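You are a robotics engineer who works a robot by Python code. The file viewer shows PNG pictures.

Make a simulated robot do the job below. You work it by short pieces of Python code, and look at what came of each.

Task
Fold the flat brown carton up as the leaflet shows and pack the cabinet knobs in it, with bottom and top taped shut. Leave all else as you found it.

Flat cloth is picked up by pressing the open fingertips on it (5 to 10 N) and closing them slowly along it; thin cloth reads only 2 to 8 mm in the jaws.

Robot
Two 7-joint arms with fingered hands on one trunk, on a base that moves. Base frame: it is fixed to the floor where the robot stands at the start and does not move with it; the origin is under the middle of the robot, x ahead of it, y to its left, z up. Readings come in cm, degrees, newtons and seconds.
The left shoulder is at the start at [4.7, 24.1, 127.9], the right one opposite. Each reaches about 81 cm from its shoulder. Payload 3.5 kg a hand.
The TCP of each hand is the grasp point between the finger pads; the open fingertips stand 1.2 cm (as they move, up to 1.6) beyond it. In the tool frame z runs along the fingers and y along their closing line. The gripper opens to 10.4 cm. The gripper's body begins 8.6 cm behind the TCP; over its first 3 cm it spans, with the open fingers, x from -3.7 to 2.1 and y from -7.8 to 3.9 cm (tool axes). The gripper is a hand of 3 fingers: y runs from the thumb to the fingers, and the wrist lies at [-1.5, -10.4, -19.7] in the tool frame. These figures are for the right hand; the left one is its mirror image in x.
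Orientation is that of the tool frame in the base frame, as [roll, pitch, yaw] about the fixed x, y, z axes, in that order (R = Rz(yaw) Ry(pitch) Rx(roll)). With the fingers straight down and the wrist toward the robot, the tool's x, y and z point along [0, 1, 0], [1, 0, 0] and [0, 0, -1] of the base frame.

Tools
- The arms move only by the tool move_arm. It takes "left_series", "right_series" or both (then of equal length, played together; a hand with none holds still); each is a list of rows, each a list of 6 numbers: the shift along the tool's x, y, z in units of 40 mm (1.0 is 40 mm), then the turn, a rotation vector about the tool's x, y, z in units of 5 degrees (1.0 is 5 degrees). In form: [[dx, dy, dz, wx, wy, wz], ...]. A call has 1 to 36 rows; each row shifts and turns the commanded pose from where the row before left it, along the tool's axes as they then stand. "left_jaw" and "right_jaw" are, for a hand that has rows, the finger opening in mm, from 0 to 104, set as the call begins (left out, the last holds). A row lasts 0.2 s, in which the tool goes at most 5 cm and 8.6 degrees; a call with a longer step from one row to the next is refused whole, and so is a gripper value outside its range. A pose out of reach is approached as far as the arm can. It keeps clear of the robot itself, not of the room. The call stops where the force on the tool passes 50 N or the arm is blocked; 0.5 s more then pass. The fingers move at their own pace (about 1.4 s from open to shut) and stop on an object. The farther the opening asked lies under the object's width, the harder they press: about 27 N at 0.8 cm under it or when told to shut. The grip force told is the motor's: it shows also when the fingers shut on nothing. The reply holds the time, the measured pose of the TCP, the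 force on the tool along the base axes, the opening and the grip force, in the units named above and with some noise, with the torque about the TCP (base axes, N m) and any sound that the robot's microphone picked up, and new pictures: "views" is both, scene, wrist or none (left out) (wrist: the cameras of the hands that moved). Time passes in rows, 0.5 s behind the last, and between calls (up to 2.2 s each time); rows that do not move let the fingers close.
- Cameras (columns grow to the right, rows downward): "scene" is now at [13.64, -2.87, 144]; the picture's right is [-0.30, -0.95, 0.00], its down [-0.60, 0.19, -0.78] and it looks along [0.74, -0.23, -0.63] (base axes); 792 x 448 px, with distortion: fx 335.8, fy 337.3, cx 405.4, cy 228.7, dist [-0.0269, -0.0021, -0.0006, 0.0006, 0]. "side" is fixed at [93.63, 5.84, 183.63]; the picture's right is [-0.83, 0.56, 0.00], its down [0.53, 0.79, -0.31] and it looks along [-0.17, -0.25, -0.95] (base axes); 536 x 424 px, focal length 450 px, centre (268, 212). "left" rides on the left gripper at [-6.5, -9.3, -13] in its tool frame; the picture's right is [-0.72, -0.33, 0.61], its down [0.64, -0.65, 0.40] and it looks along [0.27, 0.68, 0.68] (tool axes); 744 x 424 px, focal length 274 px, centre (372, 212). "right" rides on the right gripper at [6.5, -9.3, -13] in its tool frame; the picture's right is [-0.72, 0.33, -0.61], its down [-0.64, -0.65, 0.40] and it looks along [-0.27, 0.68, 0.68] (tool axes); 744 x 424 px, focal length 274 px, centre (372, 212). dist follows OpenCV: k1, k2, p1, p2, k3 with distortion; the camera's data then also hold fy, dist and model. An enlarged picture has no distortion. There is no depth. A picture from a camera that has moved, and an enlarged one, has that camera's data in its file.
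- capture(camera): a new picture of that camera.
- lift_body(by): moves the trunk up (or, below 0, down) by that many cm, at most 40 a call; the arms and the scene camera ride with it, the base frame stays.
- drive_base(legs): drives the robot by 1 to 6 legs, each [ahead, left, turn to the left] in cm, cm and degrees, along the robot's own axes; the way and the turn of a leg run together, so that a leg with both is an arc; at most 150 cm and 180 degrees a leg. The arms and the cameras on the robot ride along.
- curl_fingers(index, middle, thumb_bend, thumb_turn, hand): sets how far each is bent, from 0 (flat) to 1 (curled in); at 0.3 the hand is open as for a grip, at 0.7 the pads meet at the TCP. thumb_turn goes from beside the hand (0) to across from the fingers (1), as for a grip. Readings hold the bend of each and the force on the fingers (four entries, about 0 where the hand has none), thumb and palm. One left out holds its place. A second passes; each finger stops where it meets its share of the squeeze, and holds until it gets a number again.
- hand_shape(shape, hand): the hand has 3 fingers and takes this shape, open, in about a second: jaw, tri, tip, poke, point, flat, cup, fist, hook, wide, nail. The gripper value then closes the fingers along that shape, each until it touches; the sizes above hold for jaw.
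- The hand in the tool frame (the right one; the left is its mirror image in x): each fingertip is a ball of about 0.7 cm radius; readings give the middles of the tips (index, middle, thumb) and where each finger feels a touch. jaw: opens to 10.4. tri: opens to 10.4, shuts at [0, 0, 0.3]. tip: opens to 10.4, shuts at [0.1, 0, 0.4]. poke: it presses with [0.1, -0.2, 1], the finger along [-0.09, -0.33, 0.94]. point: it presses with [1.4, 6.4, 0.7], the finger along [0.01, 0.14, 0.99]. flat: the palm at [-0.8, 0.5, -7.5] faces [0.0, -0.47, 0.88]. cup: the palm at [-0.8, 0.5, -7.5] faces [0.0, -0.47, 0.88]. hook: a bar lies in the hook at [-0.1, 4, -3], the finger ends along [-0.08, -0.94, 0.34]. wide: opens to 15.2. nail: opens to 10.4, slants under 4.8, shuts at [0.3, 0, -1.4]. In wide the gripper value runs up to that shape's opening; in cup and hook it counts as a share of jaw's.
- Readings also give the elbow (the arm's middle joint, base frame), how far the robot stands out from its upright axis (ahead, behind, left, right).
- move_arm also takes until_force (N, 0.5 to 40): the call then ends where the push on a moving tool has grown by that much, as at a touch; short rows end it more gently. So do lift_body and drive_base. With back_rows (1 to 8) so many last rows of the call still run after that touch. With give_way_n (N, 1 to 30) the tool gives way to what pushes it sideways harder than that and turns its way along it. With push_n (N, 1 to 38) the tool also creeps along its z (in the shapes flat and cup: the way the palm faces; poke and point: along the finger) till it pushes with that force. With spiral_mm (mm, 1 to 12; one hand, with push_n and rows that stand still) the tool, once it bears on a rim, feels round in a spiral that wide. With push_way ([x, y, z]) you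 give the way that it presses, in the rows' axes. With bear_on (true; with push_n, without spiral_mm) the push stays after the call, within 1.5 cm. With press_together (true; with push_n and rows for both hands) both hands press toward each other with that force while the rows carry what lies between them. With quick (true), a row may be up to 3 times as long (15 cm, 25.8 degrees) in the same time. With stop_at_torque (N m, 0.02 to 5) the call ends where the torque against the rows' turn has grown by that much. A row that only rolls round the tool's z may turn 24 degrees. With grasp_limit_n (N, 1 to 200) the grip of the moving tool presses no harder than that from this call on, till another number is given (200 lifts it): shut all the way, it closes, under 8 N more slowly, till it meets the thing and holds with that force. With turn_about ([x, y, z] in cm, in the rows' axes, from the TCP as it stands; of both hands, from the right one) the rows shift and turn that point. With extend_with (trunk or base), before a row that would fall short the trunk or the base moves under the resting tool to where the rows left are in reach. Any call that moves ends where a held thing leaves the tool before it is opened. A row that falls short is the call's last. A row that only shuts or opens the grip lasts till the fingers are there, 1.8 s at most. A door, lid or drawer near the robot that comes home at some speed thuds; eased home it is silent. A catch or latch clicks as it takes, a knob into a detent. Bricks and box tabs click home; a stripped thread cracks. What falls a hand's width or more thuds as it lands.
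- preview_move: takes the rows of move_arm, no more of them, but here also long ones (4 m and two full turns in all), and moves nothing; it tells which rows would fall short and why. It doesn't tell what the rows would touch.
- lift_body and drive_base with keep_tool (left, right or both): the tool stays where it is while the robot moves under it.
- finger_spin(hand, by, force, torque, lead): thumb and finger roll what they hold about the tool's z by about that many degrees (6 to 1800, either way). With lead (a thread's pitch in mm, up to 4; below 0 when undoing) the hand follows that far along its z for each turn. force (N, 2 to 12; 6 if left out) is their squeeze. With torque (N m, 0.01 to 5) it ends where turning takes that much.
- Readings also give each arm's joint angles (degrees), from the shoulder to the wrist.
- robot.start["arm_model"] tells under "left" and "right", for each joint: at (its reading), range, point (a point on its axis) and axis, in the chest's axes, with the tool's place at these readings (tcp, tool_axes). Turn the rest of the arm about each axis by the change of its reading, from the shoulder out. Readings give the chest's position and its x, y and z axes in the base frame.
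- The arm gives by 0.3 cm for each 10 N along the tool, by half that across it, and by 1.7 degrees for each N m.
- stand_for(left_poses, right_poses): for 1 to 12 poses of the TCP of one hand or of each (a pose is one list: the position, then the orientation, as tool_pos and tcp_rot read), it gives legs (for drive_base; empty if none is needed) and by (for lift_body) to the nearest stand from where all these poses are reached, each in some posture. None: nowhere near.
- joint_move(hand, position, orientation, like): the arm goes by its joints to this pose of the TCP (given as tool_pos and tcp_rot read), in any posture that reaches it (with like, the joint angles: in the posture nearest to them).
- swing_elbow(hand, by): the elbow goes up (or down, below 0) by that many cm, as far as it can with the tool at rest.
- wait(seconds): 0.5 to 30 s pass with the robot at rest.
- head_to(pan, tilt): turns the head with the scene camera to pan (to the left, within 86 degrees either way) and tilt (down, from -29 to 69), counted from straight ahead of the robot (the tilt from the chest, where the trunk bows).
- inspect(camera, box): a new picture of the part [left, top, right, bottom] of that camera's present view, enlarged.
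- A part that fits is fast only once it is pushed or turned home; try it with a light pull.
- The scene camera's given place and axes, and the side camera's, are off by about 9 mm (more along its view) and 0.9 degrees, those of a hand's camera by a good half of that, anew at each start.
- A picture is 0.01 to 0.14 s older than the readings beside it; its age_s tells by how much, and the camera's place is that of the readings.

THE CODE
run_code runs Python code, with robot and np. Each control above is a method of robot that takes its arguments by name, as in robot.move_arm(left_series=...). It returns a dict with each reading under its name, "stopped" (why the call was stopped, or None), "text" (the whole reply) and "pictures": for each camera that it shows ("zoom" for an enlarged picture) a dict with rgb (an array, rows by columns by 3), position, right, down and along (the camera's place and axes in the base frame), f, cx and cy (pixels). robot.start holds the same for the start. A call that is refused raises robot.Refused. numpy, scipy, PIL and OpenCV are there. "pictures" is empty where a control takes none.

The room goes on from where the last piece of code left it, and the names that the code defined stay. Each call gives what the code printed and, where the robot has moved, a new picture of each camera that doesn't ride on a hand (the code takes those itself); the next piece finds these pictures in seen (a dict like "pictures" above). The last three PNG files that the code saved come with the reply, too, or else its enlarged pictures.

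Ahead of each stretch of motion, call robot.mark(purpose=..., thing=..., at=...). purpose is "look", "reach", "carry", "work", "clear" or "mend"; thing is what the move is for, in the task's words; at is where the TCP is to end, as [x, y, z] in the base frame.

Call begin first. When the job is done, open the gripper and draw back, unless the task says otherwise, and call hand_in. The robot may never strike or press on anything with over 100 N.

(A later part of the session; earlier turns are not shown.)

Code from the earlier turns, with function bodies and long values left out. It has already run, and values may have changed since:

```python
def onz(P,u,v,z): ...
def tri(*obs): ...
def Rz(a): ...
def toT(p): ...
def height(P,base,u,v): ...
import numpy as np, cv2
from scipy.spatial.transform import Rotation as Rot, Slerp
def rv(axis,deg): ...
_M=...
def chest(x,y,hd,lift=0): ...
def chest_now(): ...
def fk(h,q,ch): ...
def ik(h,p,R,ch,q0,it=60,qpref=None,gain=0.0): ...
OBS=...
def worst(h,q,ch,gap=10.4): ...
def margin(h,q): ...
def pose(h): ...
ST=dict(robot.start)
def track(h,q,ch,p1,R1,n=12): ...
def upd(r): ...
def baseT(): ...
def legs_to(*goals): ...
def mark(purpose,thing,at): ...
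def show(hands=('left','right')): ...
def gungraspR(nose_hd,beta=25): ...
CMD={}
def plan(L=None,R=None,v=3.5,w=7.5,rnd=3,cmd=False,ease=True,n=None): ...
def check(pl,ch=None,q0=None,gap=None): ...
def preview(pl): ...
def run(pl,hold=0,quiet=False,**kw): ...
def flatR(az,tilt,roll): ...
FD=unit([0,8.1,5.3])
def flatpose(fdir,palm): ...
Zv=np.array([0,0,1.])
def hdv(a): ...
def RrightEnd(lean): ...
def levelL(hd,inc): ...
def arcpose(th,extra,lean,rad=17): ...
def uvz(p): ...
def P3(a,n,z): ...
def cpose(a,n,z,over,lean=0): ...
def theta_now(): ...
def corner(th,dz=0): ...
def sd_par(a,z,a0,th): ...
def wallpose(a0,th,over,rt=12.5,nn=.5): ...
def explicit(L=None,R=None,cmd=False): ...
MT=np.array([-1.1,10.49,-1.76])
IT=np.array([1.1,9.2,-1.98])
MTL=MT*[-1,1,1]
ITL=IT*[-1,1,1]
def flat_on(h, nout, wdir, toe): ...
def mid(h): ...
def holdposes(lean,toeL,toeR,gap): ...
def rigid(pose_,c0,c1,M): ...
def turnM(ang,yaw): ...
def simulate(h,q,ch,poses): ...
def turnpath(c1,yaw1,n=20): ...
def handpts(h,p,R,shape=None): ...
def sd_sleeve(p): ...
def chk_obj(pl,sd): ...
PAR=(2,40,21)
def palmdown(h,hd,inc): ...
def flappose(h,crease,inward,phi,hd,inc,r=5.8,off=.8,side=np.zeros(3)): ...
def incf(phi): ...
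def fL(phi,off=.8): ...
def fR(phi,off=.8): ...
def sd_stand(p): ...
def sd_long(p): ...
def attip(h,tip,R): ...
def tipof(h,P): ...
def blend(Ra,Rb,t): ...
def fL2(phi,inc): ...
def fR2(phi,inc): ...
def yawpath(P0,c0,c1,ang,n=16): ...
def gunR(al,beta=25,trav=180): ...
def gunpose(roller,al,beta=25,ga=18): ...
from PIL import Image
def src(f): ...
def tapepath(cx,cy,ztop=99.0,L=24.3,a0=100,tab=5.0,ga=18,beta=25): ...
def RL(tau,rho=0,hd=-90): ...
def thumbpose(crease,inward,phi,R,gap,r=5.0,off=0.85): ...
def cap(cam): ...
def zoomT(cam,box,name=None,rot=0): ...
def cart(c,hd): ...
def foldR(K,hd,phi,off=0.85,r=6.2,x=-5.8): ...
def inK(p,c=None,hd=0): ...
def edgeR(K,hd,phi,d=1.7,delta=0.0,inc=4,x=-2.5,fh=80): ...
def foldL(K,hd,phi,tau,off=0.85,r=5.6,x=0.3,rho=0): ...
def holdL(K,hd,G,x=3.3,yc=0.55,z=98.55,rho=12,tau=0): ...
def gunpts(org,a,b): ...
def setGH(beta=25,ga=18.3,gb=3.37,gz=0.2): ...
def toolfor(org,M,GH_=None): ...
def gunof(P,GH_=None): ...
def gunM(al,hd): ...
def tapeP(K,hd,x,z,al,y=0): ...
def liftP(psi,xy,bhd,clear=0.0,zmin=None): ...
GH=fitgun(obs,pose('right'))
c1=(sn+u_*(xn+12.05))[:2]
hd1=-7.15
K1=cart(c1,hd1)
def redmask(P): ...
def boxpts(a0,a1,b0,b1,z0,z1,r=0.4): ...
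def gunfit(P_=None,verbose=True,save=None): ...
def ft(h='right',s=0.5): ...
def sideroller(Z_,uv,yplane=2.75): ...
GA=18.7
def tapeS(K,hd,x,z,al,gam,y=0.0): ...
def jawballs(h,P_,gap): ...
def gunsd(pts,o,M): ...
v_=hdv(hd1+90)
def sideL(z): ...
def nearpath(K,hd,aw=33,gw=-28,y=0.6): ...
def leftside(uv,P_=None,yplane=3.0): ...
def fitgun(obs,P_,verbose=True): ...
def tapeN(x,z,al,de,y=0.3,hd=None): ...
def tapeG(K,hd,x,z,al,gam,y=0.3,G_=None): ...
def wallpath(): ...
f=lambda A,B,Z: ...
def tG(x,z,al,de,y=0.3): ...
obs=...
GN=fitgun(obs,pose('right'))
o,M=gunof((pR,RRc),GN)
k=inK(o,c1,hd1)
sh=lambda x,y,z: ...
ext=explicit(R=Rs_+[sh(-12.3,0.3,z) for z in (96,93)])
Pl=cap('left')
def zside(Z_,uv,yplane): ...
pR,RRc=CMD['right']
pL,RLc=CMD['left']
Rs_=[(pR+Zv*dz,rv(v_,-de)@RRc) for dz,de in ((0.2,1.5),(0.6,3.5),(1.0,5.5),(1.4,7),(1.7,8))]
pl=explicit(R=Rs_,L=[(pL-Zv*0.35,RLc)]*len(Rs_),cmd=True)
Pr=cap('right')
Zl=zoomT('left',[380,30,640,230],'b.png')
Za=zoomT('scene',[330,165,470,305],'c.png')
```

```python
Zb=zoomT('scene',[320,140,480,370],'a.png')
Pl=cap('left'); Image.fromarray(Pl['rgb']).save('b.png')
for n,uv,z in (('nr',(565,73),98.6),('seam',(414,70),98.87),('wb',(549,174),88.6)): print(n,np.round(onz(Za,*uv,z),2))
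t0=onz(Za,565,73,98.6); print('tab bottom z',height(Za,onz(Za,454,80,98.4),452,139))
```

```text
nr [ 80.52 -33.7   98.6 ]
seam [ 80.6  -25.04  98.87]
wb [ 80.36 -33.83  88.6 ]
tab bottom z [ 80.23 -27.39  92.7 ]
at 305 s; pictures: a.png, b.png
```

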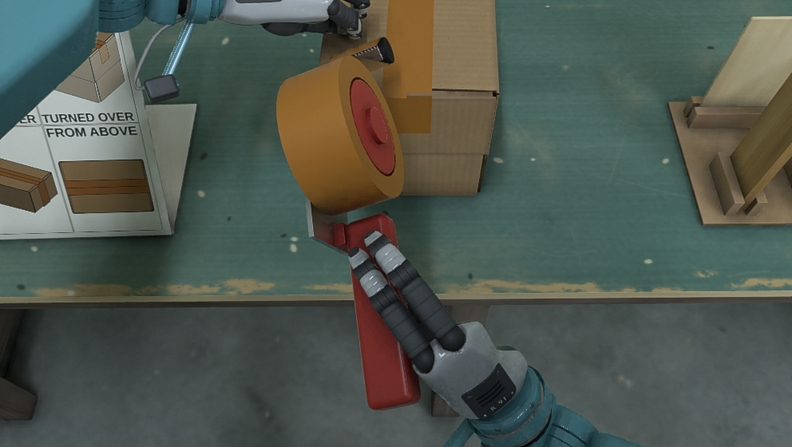

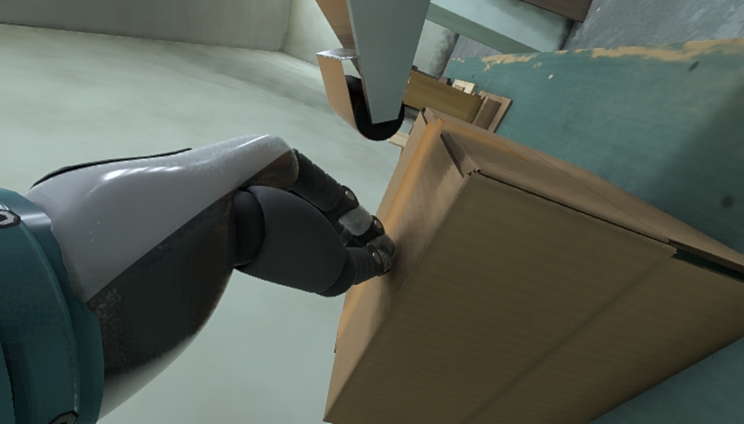

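```python
obs=[(Pl,(380,117),(0,0,2.8),0.3),(Pr,(392,96),(28.85,2.5,1.7),0.3),(Pr,(476,118),(28.85,2.5,-1.1),0.3),
     (Zb,(386,50),(0,0,-2.8),0.3),(Zb,(379,126),(10.2,5.95,-3.3),0.3),(Zb,(394,400),(29,3.9,0.3),0.4),(Za,(257,311),(17.3,7.6,3.0),0.6)]
GN=fitgun(obs,pose('right'))
print(np.round(GN[1],2),np.round(GN[0],2))
# neutral hold: same slip about y, no twist
rvn=Rot.from_matrix(GN[1]@setGH()[1].T).as_rotvec(); print(np.degrees(rvn))
a_t=GN[1][:,0]; print('beta',np.degrees(np.arctan2(-a_t[2],a_t[0])),'twist',np.degrees(np.arcsin(a_t[1])))
```

```text
fit [-0.29 -0.18  0.47 17.31 37.88 -5.91] res [ 0.6 -1.6  0.3  0.3 -0.1  0.3 -0.1 -0.2  0.9 -1.  -0.6  1.1 -0.8 -0.5]
roller [-11.9, 4.3, 103.8] alpha -8.3 zg in K [-0.21  0.9  -0.38]
[[ 0.46  0.19  0.87]
 [ 0.13  0.95 -0.28]
 [-0.88  0.24  0.42]] [-9.59 -5.74 15.6 ]
[17.31 37.88 -5.91]
beta 62.114894623754445 twist 7.555753726566628
at 305 s; pictures: none, as the robot has not moved
```

```python
GNn=setGH(beta=60,ga=18.8)
pR,RRc=CMD['right']; pL,RLc=CMD['left']
Rh=gunM(90,0)@GNn[1].T
WP=[(pR+np.array([-0.5,-7,2.5]),RRc),(np.array([63,-42,109.]),blend(RRc,Rh,0.25)),(np.array([73,-47.5,109.]),blend(RRc,Rh,0.65)),(np.array([86,-47.5,105.]),Rh)]
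c1=np.array([92.4,-25.5]); hd1=-2.5; K1=cart(c1,hd1); u_=hdv(hd1); v_=hdv(hd1+90)
RL0_=flat_on('left',v_,u_,30); RR0_=flat_on('right',-v_,u_,30)
print(np.round(RL0_@FD,2),np.round(RR0_@FD,2))
Lpre=attip('left',K1(-8.4-4,12.5,106),RL0_); print(np.round(Lpre[0],1),np.round(Lpre[0]+Lpre[1]@np.array([1.5,-10.4,-19.7]),1))
pl=plan(L=[(pL+np.array([-1,0.5,5]),RLc),(Lpre[0]+[3,0,1],blend(RLc,RL0_,0.7)),Lpre],R=WP,cmd=True,v=3.2,w=6.5,rnd=3); check(pl,gap=2)
for i,P_ in enumerate(zip(pl['right'][2],pl['right'][3])):
    if i%2==0 or i==len(pl['right'][2])-1:
        o,M=gunof(P_,GN); o2,M2=gunof(P_,GNn)
        print(np.round(P_[0],1),'nose',np.round(o,1),np.round(o2,1),'end',np.round(o+M@np.array([29,3.37,0]),1),'| L',np.round(pl['left'][2][i],1))
preview(pl)
```

```text
[ 0.84 -0.54 -0.  ] [0.89 0.46 0.  ]
[ 70.7 -14.4 105.5] [ 60.2   5.2 104.8]
left 21 rows; ik err 0.01 worst ('leaf', 4.6, 'wrist', 0) q [ 23.  46. -53. 102. 164. -17. -36.] elbow [ 37.6  20.3 111.7]
right 21 rows; ik err 0.01 worst ('rack', 13.4, 'palm', 20) q [-55. 129.  20. 100. 163.   3.  -9.] elbow [ 57.8 -68.6 140.6]
[ 60.6 -23.6 104.8] nose [ 79.7 -21.9 104.4] [ 79.5 -21.4 106.7] end [ 50.8 -25.5 103.4] | L [ 87.8 -19.  101.1]
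[ 60.4 -29.3 106.7] nose [ 79.5 -27.6 106.2] [ 79.3 -27.1 108.6] end [ 50.6 -31.2 105.3] | L [ 86.  -18.3 104.7]
[ 61.5 -35.1 107.8] nose [ 80.1 -33.8 103.3] [ 80.4 -33.2 105.7] end [ 51.5 -36.8 108.5] | L [ 84.  -17.6 105. ]
[ 62.8 -40.7 108.8] nose [ 80.1 -39.7 100.5] [ 80.9 -39.2 102.7] end [ 53.2 -42.2 111.5] | L [ 81.9 -17.  105.3]
[ 65.3 -43.3 109. ] nose [ 80.5 -42.7  97.3] [ 81.7 -42.2  99.3] end [ 56.4 -44.6 113.7] | L [ 79.8 -16.3 105.6]
[ 68.2 -44.8 109. ] nose [ 80.6 -44.6  94.3] [ 82.2 -44.1  96.1] end [ 60.5 -46.  115.5] | L [ 77.8 -15.7 105.9]
[ 71.  -46.4 109. ] nose [ 80.1 -46.5  92.1] [ 82.1 -46.   93.4] end [ 64.8 -47.4 117. ] | L [ 75.7 -15.1 106.2]
[ 74.3 -47.5 108.6] nose [ 79.6 -47.8  90.1] [ 81.9 -47.3  91. ] end [ 69.9 -48.3 117.7] | L [ 73.8 -14.5 106.4]
[ 78.6 -47.5 107.3] nose [ 79.9 -47.9  88.1] [ 82.2 -47.5  88.5] end [ 76.2 -48.2 117.1] | L [ 72.6 -14.4 106.1]
[ 82.8 -47.5 106. ] nose [ 80. -48.  87.] [ 82.5 -47.7  86.9] end [ 82.5 -48.1 116.1] | L [ 71.6 -14.4 105.7]
[ 86.  -47.5 105. ] nose [ 80.3 -48.   86.7] [ 82.6 -47.7  86.2] end [ 87.3 -48.1 115. ] | L [ 70.7 -14.4 105.5]
every row is in reach
left fingertips at the last pose, as now bent (base frame): [[53.9, -49.0, 106.1], [53.9, -48.6, 104.4], [53.6, -48.4, 105.3]]
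right fingertips at the last pose, as now bent (base frame): [[51.4, -84.6, 104.9], [50.9, -85.9, 104.0], [48.3, -84.0, 104.4]]
at 305 s; pictures: scene, side
```

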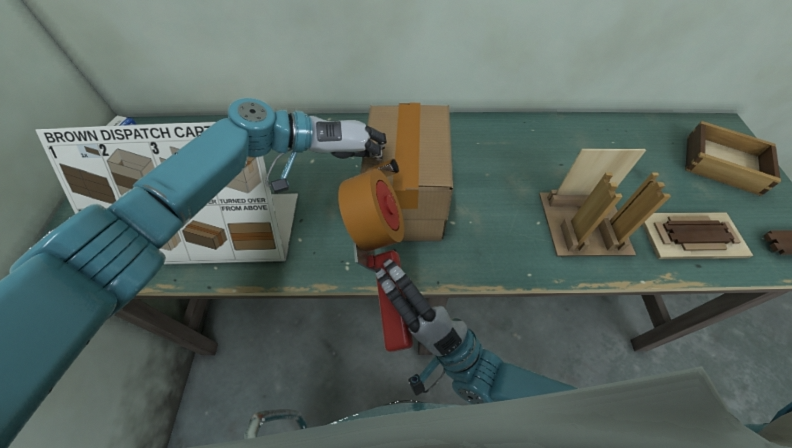

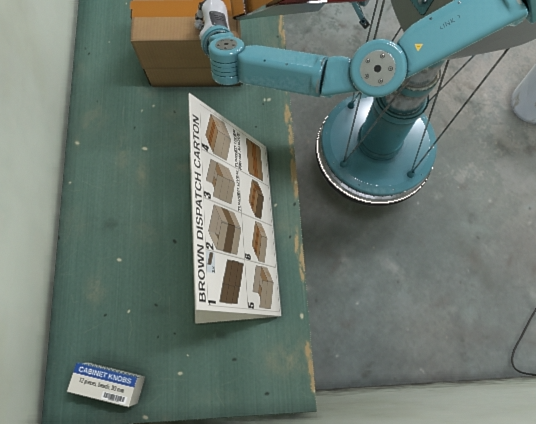

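```python
show()
```

```text
t 304.6 stopped: None base [ 29.6 -25.    7.2] chest z 132.5
left p [ 88.32 -19.16 100.01] z [ 0.43 -0.44 -0.79] y [-0.11 -0.89  0.43] F [0.7 0.8 8.7] M [-0.1   0.06  0.02] gap 0.01 grip 14.7
   q [  60.   12.  -60.   46.  122.  -52. -112.] elbow [ 55.9   6.2 117.3] ff [0.1, 0.1, 0.0, 0.0, 0.1, 0.0] ('leaf', 3.5, 'wrist')
right p [ 60.86 -22.28 104.27] z [0.77 0.61 0.19] y [-0.28  0.06  0.96] F [-0.4 -0.3 -3.2] M [-0.05  0.27 -0.02] gap 1.39 grip 26.9
   q [ -1.  23. -56.  90.  19.  69. -31.] elbow [ 37.6 -58.1 103.8] ff [14.8, 9.1, 0.0, 0.1, 28.0, 0.1] ('table', 15.6, 'wrist')
  > left joints allow a turn about the tool's z of: [20.0, -80.0]
  > right joints allow a turn about the tool's z of: [70.0, -140.0]
  > heard: rip, snap
  > right_touch: [[0.65, 0.82, 0.19], [-1.08, 1.04, 0.26], [-0.69, -1.37, 0.34]]
at 305 s; pictures: none, as the robot has not moved
```

```python
import dis
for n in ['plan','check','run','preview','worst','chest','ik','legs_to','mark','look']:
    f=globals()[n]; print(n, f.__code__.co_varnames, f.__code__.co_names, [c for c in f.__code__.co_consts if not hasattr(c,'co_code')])
Ps=cap('scene'); Pd=cap('side'); Pr=cap('right')
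Image.fromarray(Ps['rgb']).resize((1584,896)).save('a.png'); Image.fromarray(Pd['rgb']).resize((1072,848)).save('b.png'); Image.fromarray(Pr['rgb']).save('c.png')
print(GN, GH, GA, Rh)
```

```text
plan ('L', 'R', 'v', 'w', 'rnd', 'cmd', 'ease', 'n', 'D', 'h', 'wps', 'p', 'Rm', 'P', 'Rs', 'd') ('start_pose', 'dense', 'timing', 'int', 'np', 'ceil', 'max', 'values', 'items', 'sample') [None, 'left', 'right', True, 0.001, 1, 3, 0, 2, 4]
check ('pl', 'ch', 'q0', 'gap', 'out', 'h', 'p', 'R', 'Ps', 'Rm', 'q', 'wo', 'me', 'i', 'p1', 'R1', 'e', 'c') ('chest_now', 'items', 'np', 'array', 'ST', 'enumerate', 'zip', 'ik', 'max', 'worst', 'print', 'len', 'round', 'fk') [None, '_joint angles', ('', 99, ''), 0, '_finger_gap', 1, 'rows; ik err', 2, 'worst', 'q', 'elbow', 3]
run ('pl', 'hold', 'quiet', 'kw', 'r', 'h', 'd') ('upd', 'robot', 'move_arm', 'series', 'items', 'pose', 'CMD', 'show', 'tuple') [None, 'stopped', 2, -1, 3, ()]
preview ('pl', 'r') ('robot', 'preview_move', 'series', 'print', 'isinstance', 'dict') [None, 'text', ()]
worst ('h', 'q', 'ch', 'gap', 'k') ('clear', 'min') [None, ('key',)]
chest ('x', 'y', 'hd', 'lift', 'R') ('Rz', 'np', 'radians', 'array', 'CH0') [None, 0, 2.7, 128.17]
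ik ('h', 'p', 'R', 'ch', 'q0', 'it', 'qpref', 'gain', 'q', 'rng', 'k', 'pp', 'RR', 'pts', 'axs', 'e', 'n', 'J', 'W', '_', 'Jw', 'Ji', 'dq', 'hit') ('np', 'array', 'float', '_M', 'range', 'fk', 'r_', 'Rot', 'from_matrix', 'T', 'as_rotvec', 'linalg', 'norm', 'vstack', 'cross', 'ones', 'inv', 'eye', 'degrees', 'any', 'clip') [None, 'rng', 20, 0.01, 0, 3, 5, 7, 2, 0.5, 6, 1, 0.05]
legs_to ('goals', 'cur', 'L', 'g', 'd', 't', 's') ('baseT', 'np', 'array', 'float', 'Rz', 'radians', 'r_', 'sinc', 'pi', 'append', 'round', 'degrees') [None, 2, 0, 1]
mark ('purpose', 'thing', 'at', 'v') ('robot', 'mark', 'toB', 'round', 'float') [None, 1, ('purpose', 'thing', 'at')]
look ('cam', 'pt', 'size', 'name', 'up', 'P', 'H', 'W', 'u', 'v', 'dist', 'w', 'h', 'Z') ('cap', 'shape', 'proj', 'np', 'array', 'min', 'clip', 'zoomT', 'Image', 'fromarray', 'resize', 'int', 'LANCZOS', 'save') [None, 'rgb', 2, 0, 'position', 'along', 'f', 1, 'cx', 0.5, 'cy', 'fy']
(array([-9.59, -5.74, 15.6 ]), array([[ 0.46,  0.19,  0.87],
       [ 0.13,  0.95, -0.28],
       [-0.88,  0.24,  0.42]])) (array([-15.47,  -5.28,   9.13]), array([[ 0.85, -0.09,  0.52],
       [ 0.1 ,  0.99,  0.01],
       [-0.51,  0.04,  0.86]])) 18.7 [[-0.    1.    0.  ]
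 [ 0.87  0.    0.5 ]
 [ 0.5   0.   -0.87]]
at 305 s; pictures: a.png, b.png, c.png
```

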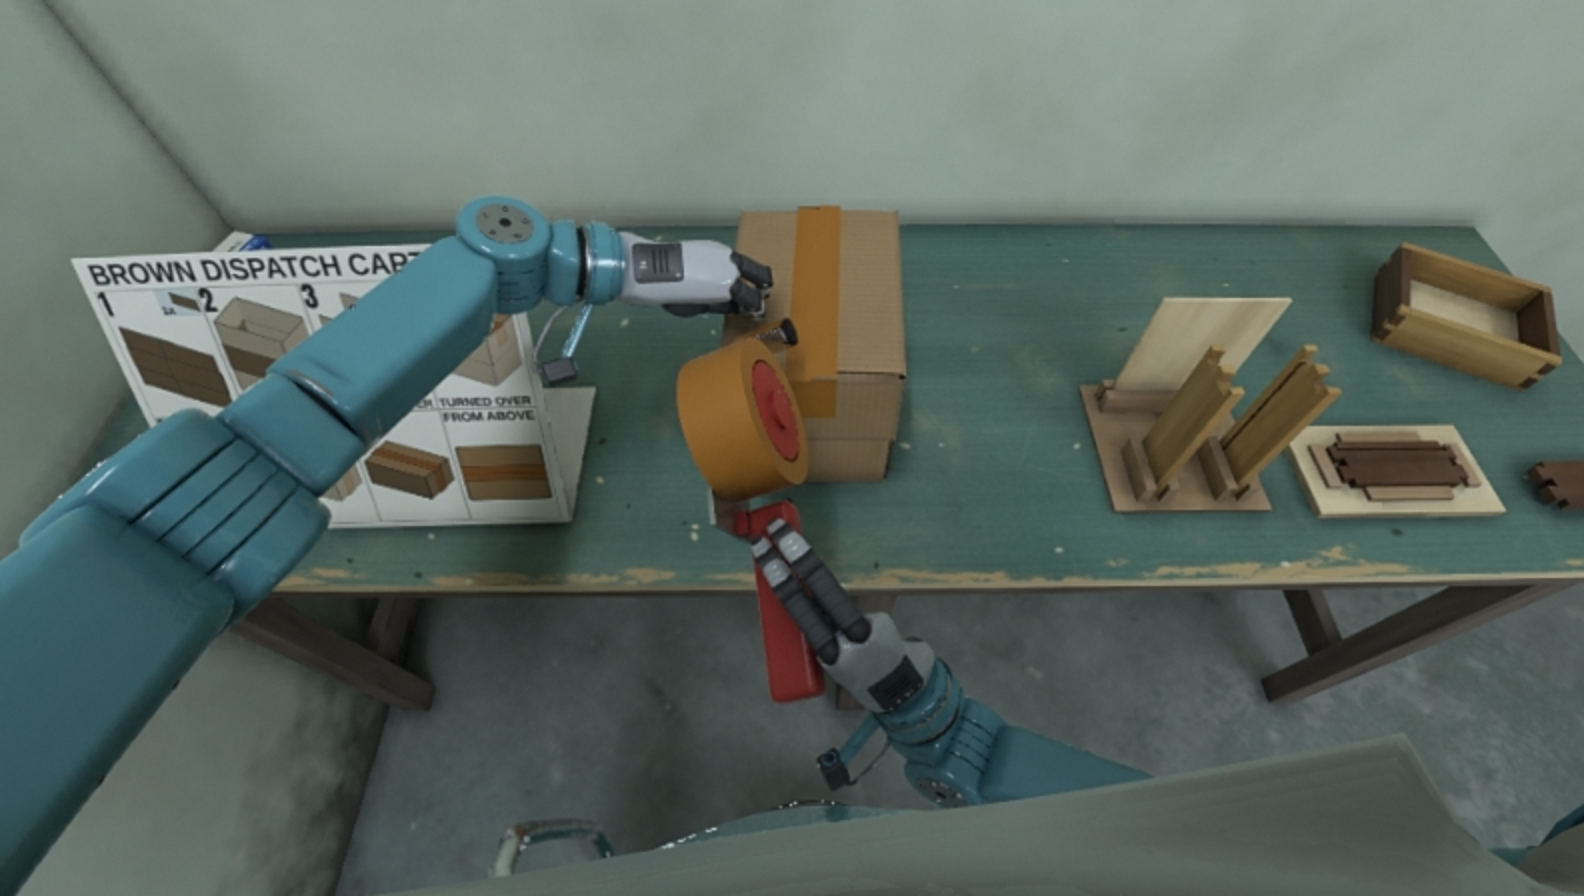

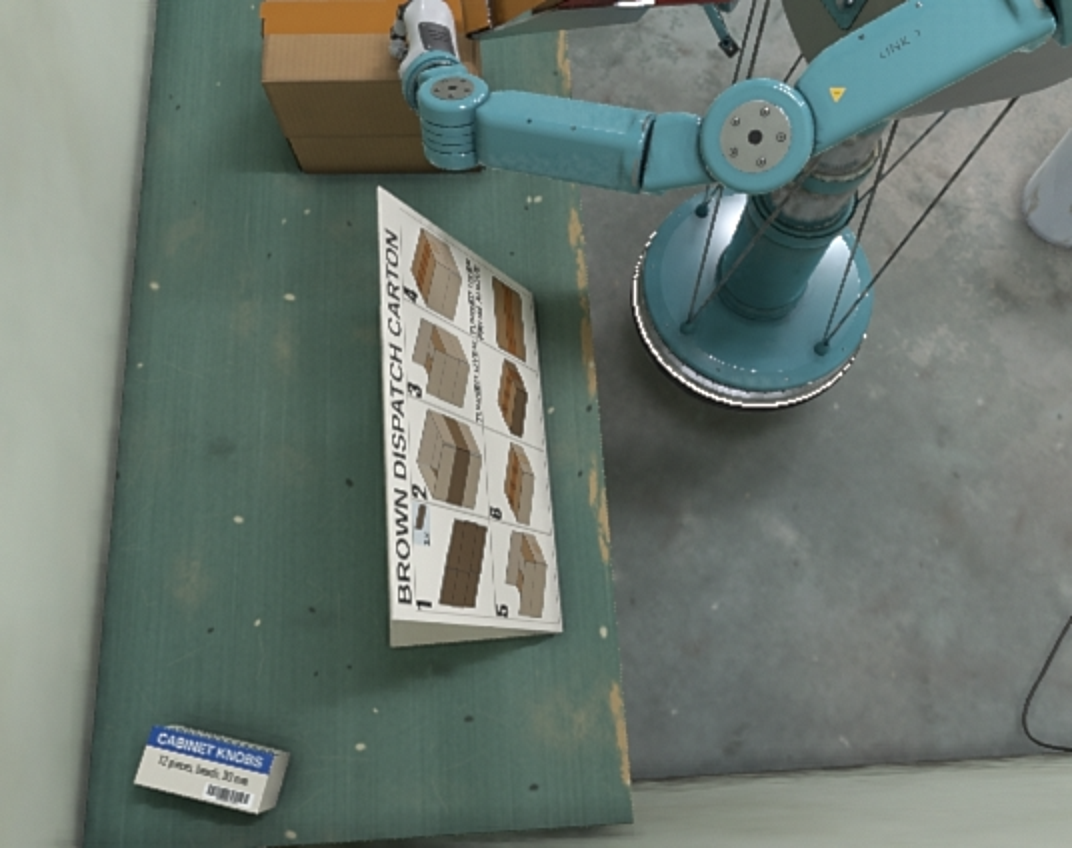

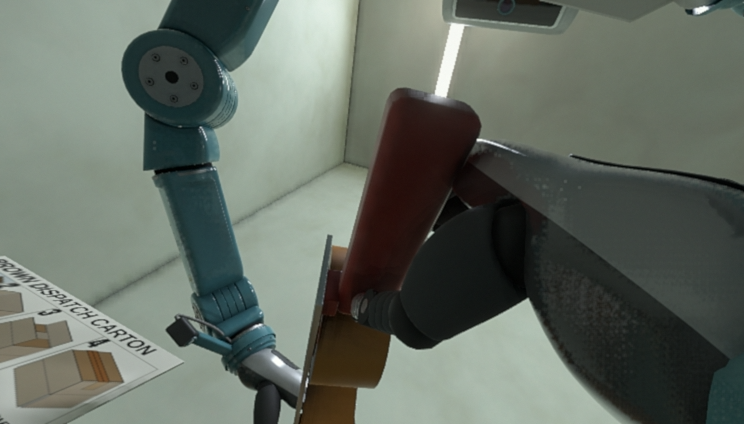

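```python
def boxpts(x0,x1,y0,y1,z0,z1,s=1.5):
    g=np.stack(np.meshgrid(np.arange(x0,x1+.01,s),np.arange(y0,y1+.01,s),np.arange(z1,z0-.01,-s),indexing='ij'),-1).reshape(-1,3)
    m=(g[:,0]<x0+s)|(g[:,0]>x1-s)|(g[:,1]<y0+s)|(g[:,1]>y1-s)|(g[:,2]>z1-s/2); return g[m]
RACKP=boxpts(76,94.3,-85,-61.7,80,98.7); CARTP=boxpts(80.2,104.6,-34.3,-16.8,80,98.9)
WALLP=boxpts(126.4,126.5,-100,0,80,115,2)
def Ggen(beta): return setGH(beta,18.8)
def gunclear(poses,betas=(62,80),obs=None):
    obs=obs or dict(rack=RACKP,carton=CARTP,wall=WALLP); out={}
    for k,P_ in obs.items():
        out[k]=round(float(min(gunsd(P_,*gunof(p,Ggen(b))).min() for p in poses for b in betas)),1)
    return out
qR=np.array(ST['right_joint angles'],float); qL=np.array(ST['left_joint angles'],float)
ch0=chest_now(); print(ch0, chest(29.6,-25,7.2,4.3))
import itertools
for h_ in (-75,-55,-35):
  for bx in (38,):
    ch=chest(bx,-25,2,4.3)
    Pf=np.array([101.5,-52.5,83.0]); Rf=gungraspR(h_,28)
    R1=gunM(0,-12)@GN[1].T
    P1=(np.array([68,-43,108.]),R1)
    q,e=track('right',qR,ch0,*P1); print(h_,'P1',np.round(q),round(e,2),np.round(fk('right',q,ch0)[2][3],0))
    P1b=fk('right',q,ch)[:2]
    arc=[(Pf+hdv(h_)*(19*(1-np.cos(np.radians(s))))+Zv*19*np.sin(np.radians(s)),Rf) for s in (65,50,35,20,8,0)]
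    for P_ in [(np.array([95,-50,106.]),blend(R1,Rf,.65))]+arc[::2]+[arc[-1]]:
        q,e=track('right',q,ch,*P_); print('   ',np.round(P_[0]),np.round(q),round(e,2),np.round(fk('right',q,ch)[2][3],0),worst('right',q,ch,2))
```

```text
(array([ 31.69, -24.79, 132.5 ]), array([[ 0.99, -0.13,  0.05],
       [ 0.13,  0.99,  0.01],
       [-0.05,  0.  ,  1.  ]])) (array([ 32.28, -24.66, 132.47]), array([[ 0.99, -0.13,  0.07],
       [ 0.12,  0.99,  0.01],
       [-0.08,  0.  ,  1.  ]]))
-75 P1 [-11.  33. -38.  99.  44.  83. -23.] 0.0 [ 35. -64. 106.]
    [ 95. -50. 106.] [  44.   58.  -64.  116.  164.   52. -109.] 0.0 [ 57. -73. 119.] ('rack', 13.4, 'thumb')
    [104. -63. 100.] [ 106.   35. -147.   63.  164.    2.  -54.] 10.97 [ 70. -64. 135.] ('rack', 12.5, 'cam')
    [102. -56.  94.] [  98.   31. -147.   71.  164.   20.  -61.] 9.53 [ 71. -62. 132.] ('rack', 7.9, 'palm')
    [102. -53.  86.] [  83.   22. -147.   56.  164.   20.  -57.] 7.1 [ 71. -58. 124.] ('rack', 3.2, 'wrist')
    [102. -52.  83.] [  77.   19. -147.   45.  164.   16.  -53.] 6.18 [ 71. -56. 121.] ('rack', 2.5, 'wrist')
-55 P1 [-11.  33. -38.  99.  44.  83. -23.] 0.0 [ 35. -64. 106.]
    [ 95. -50. 106.] [  48.   65.  -69.  113.  156.   34. -105.] 0.0 [ 56. -75. 122.] ('rack', 11.1, 'wrist')
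    [108. -61. 100.] [  99.   33. -140.   54.  104.  -12.  -15.] 0.0 [ 70. -63. 132.] ('rack', 8.5, 'cam')
    [103. -55.  94.] [  90.   36. -128.   68.   41.  -21.   40.] 0.0 [ 70. -64. 129.] ('rack', 7.5, 'palm')
    [102. -53.  86.] [  75.   31. -119.   59.   24.  -22.   50.] 0.0 [ 69. -61. 122.] ('rack', 4.8, 'wrist')
    [102. -52.  83.] [  71.   27. -117.   52.   22.  -19.   52.] 0.0 [ 69. -60. 120.] ('rack', 4.0, 'wrist')
-35 P1 [-11.  33. -38.  99.  44.  83. -23.] 0.0 [ 35. -64. 106.]
    [ 95. -50. 106.] [ 10.  34.  -4. 107.  61. -30. -48.] 0.0 [ 50. -65. 108.] ('rack', 9.2, 'wrist')
    [110. -59. 100.] [ 69.  21. -26.  24.  61. -49. -83.] 0.01 [ 71. -58. 122.] ('rack', 8.1, 'cam')
    [104. -54.  94.] [ 46.  28. -29.  59.  52. -48. -60.] 0.0 [ 64. -61. 114.] ('rack', 4.9, 'cam')
    [102. -53.  86.] [ 40.  24. -30.  54.  52. -37. -65.] 0.01 [ 62. -59. 111.] ('rack', 1.2, 'wrist')
    [102. -52.  83.] [ 40.  21. -30.  46.  56. -33. -72.] 0.0 [ 63. -58. 111.] ('rack', -0.3, 'wrist')
at 305 s; pictures: none, as the robot has not moved
```

```python
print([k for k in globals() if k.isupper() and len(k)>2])
print(_M['right']['rng'] if isinstance(_M,dict) and isinstance(_M['right'],dict) else _M['right'])
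def postures(h,P_,ch,n=40,seed=0):
    rs=np.random.RandomState(seed); out=[]
    base=np.array([50,30,-50,70,0,0,0.])
    for i in range(n):
        q0=base+rs.uniform(-1,1,7)*[40,25,70,30,150,70,120]
        q,e=ik(h,P_[0],P_[1],ch,q0,it=120)
        if e<0.05: out.append(q)
    out.sort(key=lambda q:(np.sign(q[5]),q[2])); return out
ch=chest(38,-25,2,4.3)
for h_ in (-75,):
    for q in postures('right',(np.array([101.5,-52.5,83.0]),gungraspR(h_,28)),ch,30): print(h_,np.round(q),np.round(fk('right',q,ch)[2][3]),round(margin('right',q)),worst('right',q,ch,2))
```

```text
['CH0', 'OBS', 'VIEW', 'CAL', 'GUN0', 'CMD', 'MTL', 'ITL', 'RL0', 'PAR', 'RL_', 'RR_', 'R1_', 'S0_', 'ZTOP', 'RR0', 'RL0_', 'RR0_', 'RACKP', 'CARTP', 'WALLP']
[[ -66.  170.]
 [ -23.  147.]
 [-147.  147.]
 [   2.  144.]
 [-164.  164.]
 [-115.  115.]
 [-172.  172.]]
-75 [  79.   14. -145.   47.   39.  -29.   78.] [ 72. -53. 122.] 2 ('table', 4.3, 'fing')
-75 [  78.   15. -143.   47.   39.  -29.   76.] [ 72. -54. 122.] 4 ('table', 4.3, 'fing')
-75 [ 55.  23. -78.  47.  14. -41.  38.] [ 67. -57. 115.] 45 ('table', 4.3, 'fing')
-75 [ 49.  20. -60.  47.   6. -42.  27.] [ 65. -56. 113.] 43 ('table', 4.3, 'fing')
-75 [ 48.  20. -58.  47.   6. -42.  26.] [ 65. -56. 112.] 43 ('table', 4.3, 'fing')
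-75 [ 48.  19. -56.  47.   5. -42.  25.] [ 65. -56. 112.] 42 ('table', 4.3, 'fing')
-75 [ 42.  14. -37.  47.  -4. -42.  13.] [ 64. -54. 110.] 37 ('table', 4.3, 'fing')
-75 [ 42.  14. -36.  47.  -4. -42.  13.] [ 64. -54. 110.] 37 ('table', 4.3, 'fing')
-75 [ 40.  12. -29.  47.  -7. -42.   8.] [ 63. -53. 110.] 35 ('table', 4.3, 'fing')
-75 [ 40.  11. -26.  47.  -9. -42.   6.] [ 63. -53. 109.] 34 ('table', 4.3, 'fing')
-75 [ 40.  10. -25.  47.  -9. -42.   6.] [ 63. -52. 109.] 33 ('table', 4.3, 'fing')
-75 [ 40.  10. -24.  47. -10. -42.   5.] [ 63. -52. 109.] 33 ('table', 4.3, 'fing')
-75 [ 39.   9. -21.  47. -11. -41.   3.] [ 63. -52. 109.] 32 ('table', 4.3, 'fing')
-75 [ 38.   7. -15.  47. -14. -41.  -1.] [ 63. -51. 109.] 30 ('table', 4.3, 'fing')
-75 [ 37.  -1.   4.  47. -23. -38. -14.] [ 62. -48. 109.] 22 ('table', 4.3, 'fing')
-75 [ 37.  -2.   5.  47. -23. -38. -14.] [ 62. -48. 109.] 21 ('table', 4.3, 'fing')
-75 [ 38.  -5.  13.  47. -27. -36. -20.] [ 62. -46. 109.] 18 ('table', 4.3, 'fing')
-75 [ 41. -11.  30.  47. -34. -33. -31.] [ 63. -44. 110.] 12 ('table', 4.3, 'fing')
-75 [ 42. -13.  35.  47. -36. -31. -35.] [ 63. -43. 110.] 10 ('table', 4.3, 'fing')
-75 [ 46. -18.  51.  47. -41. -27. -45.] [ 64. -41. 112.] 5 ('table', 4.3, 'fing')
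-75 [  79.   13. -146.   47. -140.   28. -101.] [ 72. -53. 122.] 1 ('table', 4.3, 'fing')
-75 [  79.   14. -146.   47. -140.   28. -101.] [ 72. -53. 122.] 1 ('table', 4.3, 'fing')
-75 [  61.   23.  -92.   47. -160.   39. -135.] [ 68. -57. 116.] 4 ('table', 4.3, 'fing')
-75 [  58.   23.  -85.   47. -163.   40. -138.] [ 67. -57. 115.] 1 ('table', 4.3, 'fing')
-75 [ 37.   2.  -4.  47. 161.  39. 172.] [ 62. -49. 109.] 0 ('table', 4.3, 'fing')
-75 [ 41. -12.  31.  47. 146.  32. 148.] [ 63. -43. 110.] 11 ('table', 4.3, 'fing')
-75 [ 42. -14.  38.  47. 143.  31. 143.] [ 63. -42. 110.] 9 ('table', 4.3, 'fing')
at 305 s; pictures: none, as the robot has not moved
```

```python
print(PAR, OBS if len(str(OBS))<1500 else list(OBS))
bx,by,bh=38,-25,2
ch=chest(bx,by,bh,4.3)
hP=-70; Pf=np.array([101.5,-52.0,83.0]); Rf=gungraspR(hP,27); bax=hdv(hP+90)
def lay(s,Pf=Pf,hP=hP,Rf=Rf,k=0.3,r=19):
    # s: assumed gun pitch; hand rolls k*s with it
    return (Pf+hdv(hP)*(r*(1-np.cos(np.radians(s))))+Zv*r*np.sin(np.radians(s)),rv(hdv(hP+90),k*s)@Rf)
print('z at lay60',np.round(lay(60)[1][:,2],2))
q,e=ik('right',*lay(0),ch,np.array([48,20,-58,47,6,-42,26.]))
QL={}
for s in (0,15,30,45,60,70):
    q,e=track('right',q,ch,*lay(s)); QL[s]=q; print(s,np.round(lay(s)[0],1),np.round(q),round(e,2),worst('right',q,ch,2),gunclear([lay(s)],(27+0.7*s,)))
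R1=gunM(3,-8)@GN[1].T
P1=(np.array([68,-43,108.]),R1); q1,e=track('right',qR,ch0,*P1); print(np.round(q1))
for t in np.linspace(0,1,9):
    q=q1+(QL[70]-q1)*t; p,R=fk('right',q,ch)[:2]; o,M=gunof((p,R),GN)
    print(round(t,2),np.round(p),'z',np.round(R[:,2],2),'y',np.round(R[:,1],2),'nose',np.round(o),gunclear([(p,R)]),worst('right',q,ch,2))
```

```text
(2, 40, 21) {'table': <function <lambda> at 0x7f91373c6fc0>, 'leaf': <function <lambda> at 0x7f9136de8720>, 'wallL': <function <lambda> at 0x7f91373c7060>, 'wallB': <function <lambda> at 0x7f91373c7100>, 'rack': <function <lambda> at 0x7f91373f1440>}
z at lay60 [ 0.05 -0.15 -0.99]
0 [101.5 -52.   83. ] [ 48.  22. -59.  49.  10. -39.  21.] 0.0 ('table', 4.3, 'fing') {'rack': 8.0, 'carton': 7.0, 'wall': 14.3}
15 [101.7 -52.6  87.9] [ 50.  29. -57.  61.  21. -46.  15.] 0.0 ('rack', 7.7, 'palm') {'rack': 8.0, 'carton': 7.6, 'wall': 13.8}
30 [102.4 -54.4  92.5] [ 53.  34. -55.  65.  33. -49.   9.] 0.0 ('rack', 7.7, 'palm') {'rack': 8.0, 'carton': 10.1, 'wall': 13.3}
45 [103.4 -57.2  96.4] [ 57.  37. -52.  63.  46. -51.  -1.] 0.01 ('rack', 8.3, 'thumb') {'rack': 8.2, 'carton': 14.9, 'wall': 12.6}
60 [104.7 -60.9  99.5] [ 62.  38. -49.  54.  58. -52. -14.] 0.01 ('rack', 9.7, 'thumb') {'rack': 8.7, 'carton': 21.9, 'wall': 11.7}
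70 [105.8 -63.7 100.9] [ 67.  35. -46.  40.  66. -54. -27.] 0.0 ('rack', 11.4, 'thumb') {'rack': 8.6, 'carton': 26.7, 'wall': 11.1}
[-12.  36. -38. 101.  46.  80. -21.]
0.0 [ 75. -46. 107.] z [0.96 0.2  0.17] y [-0.12 -0.25  0.96] nose [ 93. -51. 102.] {'rack': 10.2, 'carton': 10.2, 'wall': 31.3} ('table', 11.3, 'wrist')
0.12 [ 82. -44. 103.] z [ 0.96  0.27 -0.04] y [ 0.06 -0.06  1.  ] nose [100. -49.  96.] {'rack': 12.3, 'carton': 4.9, 'wall': 24.1} ('table', 8.0, 'wrist')
0.25 [ 89. -44.  99.] z [ 0.92  0.27 -0.26] y [0.24 0.13 0.96] nose [105. -50.  90.] {'rack': 13.1, 'carton': 5.0, 'wall': 17.9} ('rack', 6.7, 'wrist')
0.38 [ 96. -46.  95.] z [ 0.85  0.22 -0.47] y [0.41 0.29 0.87] nose [110. -53.  85.] {'rack': 12.9, 'carton': 6.2, 'wall': 13.3} ('rack', 1.7, 'wrist')
0.5 [101. -49.  93.] z [ 0.75  0.12 -0.65] y [0.57 0.39 0.72] nose [113. -58.  81.] {'rack': 12.3, 'carton': 9.4, 'wall': 10.4} ('rack', -1.0, 'wrist')
0.62 [105. -53.  93.] z [ 0.6   0.02 -0.8 ] y [0.71 0.43 0.55] nose [114. -64.  80.] {'rack': 10.2, 'carton': 12.4, 'wall': 8.1} ('rack', -0.7, 'wrist')
0.75 [107. -57.  94.] z [ 0.43 -0.07 -0.9 ] y [0.83 0.42 0.37] nose [112. -69.  80.] {'rack': 10.4, 'carton': 16.0, 'wall': 7.0} ('rack', 3.5, 'palm')
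0.88 [107. -61.  97.] z [ 0.24 -0.11 -0.97] y [0.91 0.39 0.18] nose [109. -74.  82.] {'rack': 11.1, 'carton': 20.0, 'wall': 7.8} ('rack', 6.6, 'cam')
1.0 [106. -64. 101.] z [ 0.04 -0.1  -0.99] y [0.94 0.34 0.  ] nose [104. -76.  86.] {'rack': 8.2, 'carton': 24.4, 'wall': 10.5} ('rack', 11.4, 'thumb')
at 305 s; pictures: none, as the robot has not moved
```

```python
print(IT,MT,ITL,MTL)
def sidehold(h,c,ang,toe=25,sq=0.0,hd=0,hw=8.55):
    # tips on the long wall beside point c; ang 0 = fingers forward, 90 = fingers down
    s=1 if h=='left' else -1; n=s*hdv(hd+90); w=hdv(hd)*np.cos(np.radians(ang))-Zv*np.sin(np.radians(ang))
    return attip(h,np.array(c,float)+n*(hw+0.75-sq),flat_on(h,n,w,toe))
ch=chest(38,-25,2,4.3)
for h in ('left','right'):
    P_=sidehold(h,(92.4,-25.5,92.6),5)
    print(h,np.round(P_[0],1),np.round(P_[1][:,2],2),np.round(P_[1][:,1],2))
    L_=postures(h,P_,ch,24)
    for q in L_[::2]:
        q2,inf=simulate(h,q,ch,[sidehold(h,(92.4-8*t,-25.5,92.6+7*np.sin(np.pi*t)),5+90*t) for t in np.linspace(0,1,16)])
        print('  ',np.round(q),np.round(fk(h,q,ch)[2][3]),'->',np.round(q2),inf)
```

```text
[ 1.1   9.2  -1.98] [-1.1  10.49 -1.76] [-1.1   9.2  -1.98] [ 1.1  10.49 -1.76]
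left [ 82.9 -19.5  93.3] [ 0.14 -0.99 -0.03] [ 0.99  0.14 -0.08]
   [  37.   36.  -86.   80. -117.  -32. -103.] [ 56.  15. 111.] -> [ 106.   23. -146.   86.    9.   33. -108.] {'step': 44, 'margin': 0, 'err': 0.01, 'min6': 1, 'worst': ('leaf', 4.4, 'wrist')}
   [  24.   33.  -64.   80. -146.  -23.  -86.] [ 51.  14. 108.] -> [ 45.  29. -45.  86. -94.  77. -56.] {'step': 11, 'margin': 18, 'err': 0.01, 'min6': 0, 'worst': ('leaf', 4.4, 'wrist')}
   [ 12.  26. -42.  80. 164. -20. -48.] [ 47.  11. 105.] -> [  98.   30. -131.   86.  162.  -34.   91.] {'step': 19, 'margin': 0, 'err': 0.01, 'min6': 0, 'worst': ('leaf', 4.4, 'wrist')}
   [  4.  13. -20.  80. 119. -31. -19.] [ 44.   5. 103.] -> [  98.   30. -131.   86.  162.  -34.   91.] {'step': 41, 'margin': 0, 'err': 0.01, 'min6': 0, 'worst': ('leaf', 4.4, 'wrist')}
   [  2.   6. -11.  80. 106. -38. -14.] [ 43.   2. 102.] -> [ 35.  16. -23.  86.  69. -93. 120.] {'step': 29, 'margin': 22, 'err': 0.01, 'min6': 24, 'worst': ('leaf', 4.4, 'wrist')}
   [  1.  -1.  -2.  80.  96. -45. -11.] [ 43.  -1. 102.] -> [  32.    5.  -10.   86.   57. -104.  115.] {'step': 22, 'margin': 11, 'err': 0.01, 'min6': 39, 'worst': ('leaf', 4.4, 'wrist')}
   [  2.  -7.   6.  80.  89. -52. -11.] [ 43.  -4. 102.] -> [  32.   -3.   -0.   86.   46. -111.  109.] {'step': 19, 'margin': 4, 'err': 0.01, 'min6': 49, 'worst': ('leaf', 4.4, 'wrist')}
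   [  50.   35. -106.   80.   80.   42.   71.] [ 59.  15. 113.] -> [  98.   30. -131.   86.  162.  -34.   91.] {'step': 17, 'margin': 2, 'err': 0.01, 'min6': 1, 'worst': ('leaf', 4.4, 'wrist')}
   [ 35.  36. -82.  80.  60.  30.  79.] [ 55.  15. 110.] -> [ 34.  12. -19.  86.  66. -97. 119.] {'step': 33, 'margin': 18, 'err': 0.01, 'min6': 1, 'worst': ('leaf', 4.4, 'wrist')}
   [ 31.  36. -76.  80.  52.  27.  83.] [ 54.  15. 109.] -> [ 37.  19. -29.  86.  74. -89. 122.] {'step': 21, 'margin': 26, 'err': 0.01, 'min6': 0, 'worst': ('leaf', 4.4, 'wrist')}
   [ 19.  31. -55.  80.  17.  21. 107.] [ 50.  13. 107.] -> [ 55.  35. -62.  86.  98. -66. 123.] {'step': 11, 'margin': 26, 'err': 0.0, 'min6': 0, 'worst': ('leaf', 4.4, 'wrist')}
right [ 82.9 -31.5  93.3] [ 0.14  0.99 -0.03] [ 0.99 -0.14 -0.08]
   [  31.   41.  -79.   83. -119.  -32. -103.] [ 56. -66. 111.] -> [ 107.   31. -146.   91.    5.   31. -108.] {'step': 39, 'margin': 0, 'err': 0.01, 'min6': 2, 'worst': ('table', 7.1, 'wrist')}
   [  20.   38.  -60.   83. -142.  -24.  -89.] [ 52. -65. 108.] -> [ 38.  32. -36.  91. -96.  80. -56.] {'step': 13, 'margin': 22, 'err': 0.0, 'min6': 1, 'worst': ('table', 7.1, 'wrist')}
   [  6.  28. -35.  83. 163. -21. -48.] [ 47. -61. 105.] -> [ 100.   37. -134.   91.  162.  -32.   89.] {'step': 21, 'margin': 0, 'err': 0.01, 'min6': 1, 'worst': ('table', 7.1, 'wrist')}
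   [ -1.  12. -12.  83. 116. -34. -17.] [ 44. -55. 103.] -> [ 34.  27. -27.  91.  78. -87. 123.] {'step': 39, 'margin': 23, 'err': 0.01, 'min6': 7, 'worst': ('table', 7.1, 'wrist')}
   [ -1.   9.  -8.  83. 110. -37. -14.] [ 44. -53. 102.] -> [ 33.  24. -23.  91.  75. -90. 123.] {'step': 31, 'margin': 23, 'err': 0.01, 'min6': 20, 'worst': ('table', 7.1, 'wrist')}
   [ -2.   6.  -4.  83. 105. -40. -13.] [ 43. -52. 102.] -> [ 31.  18. -16.  91.  69. -96. 121.] {'step': 26, 'margin': 19, 'err': 0.01, 'min6': 28, 'worst': ('table', 7.1, 'wrist')}
   [ -1.  -5.   9.  83.  91. -52. -11.] [ 43. -47. 102.] -> [  28.    3.    1.   91.   51. -111.  112.] {'step': 19, 'margin': 4, 'err': 0.01, 'min6': 48, 'worst': ('table', 7.1, 'wrist')}
   [  48.   41. -106.   83.   81.   45.   70.] [ 61. -66. 114.] -> [ 101.   37. -134.   91.  163.  -32.   89.] {'step': 17, 'margin': 1, 'err': 0.01, 'min6': 2, 'worst': ('table', 7.1, 'wrist')}
   [ 29.  41. -76.  83.  59.  31.  78.] [ 55. -66. 110.] -> [ 100.   37. -134.   91.  162.  -32.   89.] {'step': 51, 'margin': 0, 'err': 0.01, 'min6': 2, 'worst': ('table', 7.1, 'wrist')}
   [ 26.  40. -71.  83.  52.  28.  82.] [ 54. -66. 110.] -> [ 33.  24. -24.  91.  75. -89. 123.] {'step': 23, 'margin': 23, 'err': 0.01, 'min6': 2, 'worst': ('table', 7.1, 'wrist')}
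   [ 13.  35. -49.  83.  17.  21. 106.] [ 50. -64. 107.] -> [ 49.  41. -55.  91.  96. -67. 124.] {'step': 11, 'margin': 23, 'err': 0.0, 'min6': 1, 'worst': ('table', 7.1, 'wrist')}
at 305 s; pictures: none, as the robot has not moved
```

```python
B1=(38,-25.5,0.0); b0=baseT()
def pre(P_,b_from,b_to):
    # pose that, held at base b_from, becomes P_ at base b_to
    return rigid(P_,np.array([b_to[0],b_to[1],0]),np.array([b_from[0],b_from[1],0]),Rz(np.radians(b_from[2]-b_to[2])))
Lg=sidehold('left',(86,-25.5,96.5),8,sq=-6); Lp=pre(Lg,b0,B1)
pL,RLc=pose('left'); pR,RRc=pose('right')
R1=gunM(4,-8)@GN[1].T; P1=(np.array([67.5,-40,108.]),R1)
Lw=[(pL+[-0.8,1.2,3.5],RLc),(np.array([80,-12,105.]),blend(RLc,Lp[1],.4)),Lp]
Rw=[(pR+[-0.5,-4,1.5],blend(RRc,R1,.2)),P1]
pl=plan(Lw,Rw,v=3.0,w=7.0)
check(pl); preview(pl)
print(np.round(Lp[0],1))
d=[]
for i in range(len(pl['left'][2])):
    PL_=(pl['left'][2][i],pl['left'][3][i]); PR_=(pl['right'][2][i],pl['right'][3][i])
    c,r_=jawballs('left',PL_,0); o,M=gunof(PR_,GN)
    d.append((round(float((gunsd(c,o,M)-r_).min()),1),round(float(gunsd(CARTP,o,M).min()),1),round(float(min(np.linalg.norm(CARTP-x,axis=1).min()-rr for x,rr in zip(c,r_))),1)))
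print(d)
```

```text
left 22 rows; ik err 0.01 worst ('leaf', 4.4, 'wrist', 0) q [ -5.  42. -32. 103. 164. -16. -40.] elbow [ 27.2  18.1 108.9]
right 22 rows; ik err 0.01 worst ('table', 15.8, 'wrist', 0) q [-12.  32. -40. 102.  44.  78. -24.] elbow [ 34.  -63.4 106.2]
every row is in reach
left fingertips at the last pose, as now bent (base frame): [[53.5, -41.2, 97.9], [53.0, -40.8, 96.2], [52.9, -40.7, 97.2]]
right fingertips at the last pose, as now bent (base frame): [[38.0, -68.2, 109.4], [37.7, -69.9, 109.2], [38.4, -68.8, 106.2]]
[66.4 -8.2 97.7]
[(3.3, 2.7, 1.1), (4.2, 2.9, 3.1), (4.3, 3.1, 3.6), (4.9, 3.2, 4.0), (5.9, 3.4, 4.5), (7.3, 3.4, 5.0), (8.9, 3.4, 5.6), (10.5, 3.5, 6.1), (12.2, 3.5, 6.7), (13.8, 3.4, 7.1), (15.3, 3.5, 7.2), (16.7, 3.5, 7.2), (18.1, 3.4, 7.5), (19.5, 3.4, 8.0), (20.8, 3.3, 8.6), (22.1, 3.3, 9.5), (23.3, 3.3, 10.4), (24.6, 3.7, 11.5), (25.8, 4.3, 12.5), (27.1, 5.0, 13.6), (28.5, 5.7, 14.7), (29.3, 6.1, 15.2)]
at 305 s; pictures: scene, side
```

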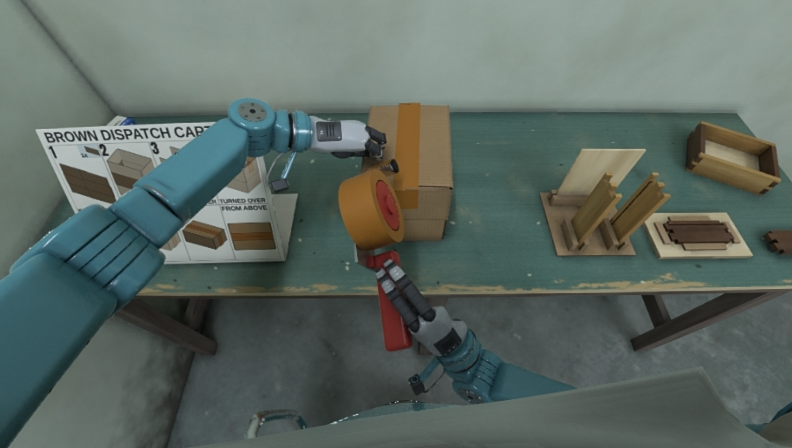

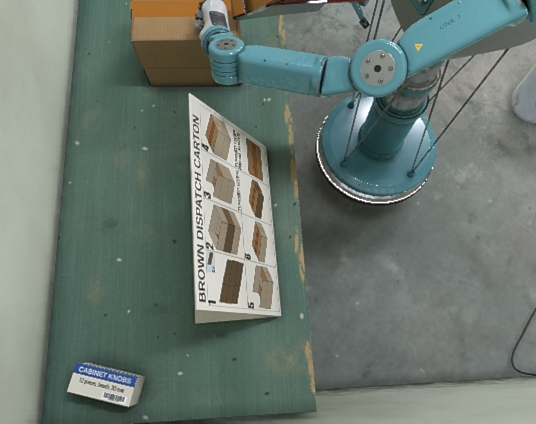

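```python
mark('carry','tape gun (to a free place on the table)',P1[0])
r=run(pl)
lg=legs_to(B1); print(lg)
if r['stopped'] is None:
    r=upd(robot.drive_base(legs=lg)); show()
Image.fromarray(cap('scene')['rgb']).resize((1584,896)).save('a.png'); Image.fromarray(cap('right')['rgb']).save('b.png')
```

```text
t 310.0 stopped: None base [ 29.6 -25.    7.2] chest z 132.54
left p [66.37 -8.28 97.27] z [ 0.26 -0.96 -0.04] y [ 0.96  0.27 -0.13] F [-0.9  0.3  0.2] M [ 0.02 -0.02  0.05] gap 0.01 grip 14.9
   q [ -9.  36. -24. 102. 141. -20. -22.] elbow [ 26.   15.6 107.4] ff [0.1, 0.0, 0.0, 0.0, 0.0, 0.0] ('leaf', 13.2, 'palm')
right p [ 67.34 -40.07 108.11] z [0.94 0.29 0.18] y [-0.11 -0.27  0.96] F [ 0.3  0.2 -4.2] M [0.11 0.29 0.  ] gap 1.55 grip 26.7
   q [-12.  32. -40. 102.  44.  78. -24.] elbow [ 33.9 -63.5 106.4] ff [15.8, 8.9, 0.0, 0.0, 28.6, 0.0] ('table', 16.6, 'wrist')
  > left joints allow a turn about the tool's z of: [120.0, -200.0]
  > right joints allow a turn about the tool's z of: [100.0, -140.0]
  > right_touch: [[0.47, 1.2, 0.29], [-1.06, 0.84, 0.24], [-0.45, -1.29, 0.23]]
[[8.3, -1.0, -7.2]]
t 311.7 stopped: None base [ 38.4 -25.3   0.2] chest z 132.58
left p [ 76.73 -13.53  97.34] z [ 0.14 -0.99 -0.04] y [ 0.98  0.14 -0.13] F [ 0.6 -0.4  0.6] M [0.01 0.05 0.01] gap 0.01 grip 14.9
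   q [ -9.  37. -24. 102. 141. -19. -22.] elbow [ 39.5  15.6 107.5] ff [0.0, 0.1, 0.1, 0.0, 0.0, 0.0] ('leaf', 6.6, 'palm')
right p [ 73.68 -44.98 108.01] z [0.97 0.16 0.18] y [-0.14 -0.25  0.96] F [ 1.3 -0.2 -3.8] M [0.15 0.3  0.03] gap 1.5 grip 26.9
   q [-12.  32. -40. 102.  44.  78. -24.] elbow [ 37.7 -64.  106. ] ff [17.2, 7.9, 0.0, 0.1, 28.8, 0.0] ('table', 12.4, 'wrist')
  > right_touch: [[0.5, 1.13, 0.31], [-1.09, 0.85, 0.3], [-0.34, -1.28, 0.4]]
at 312 s; pictures: scene, side, a.png, b.png
```

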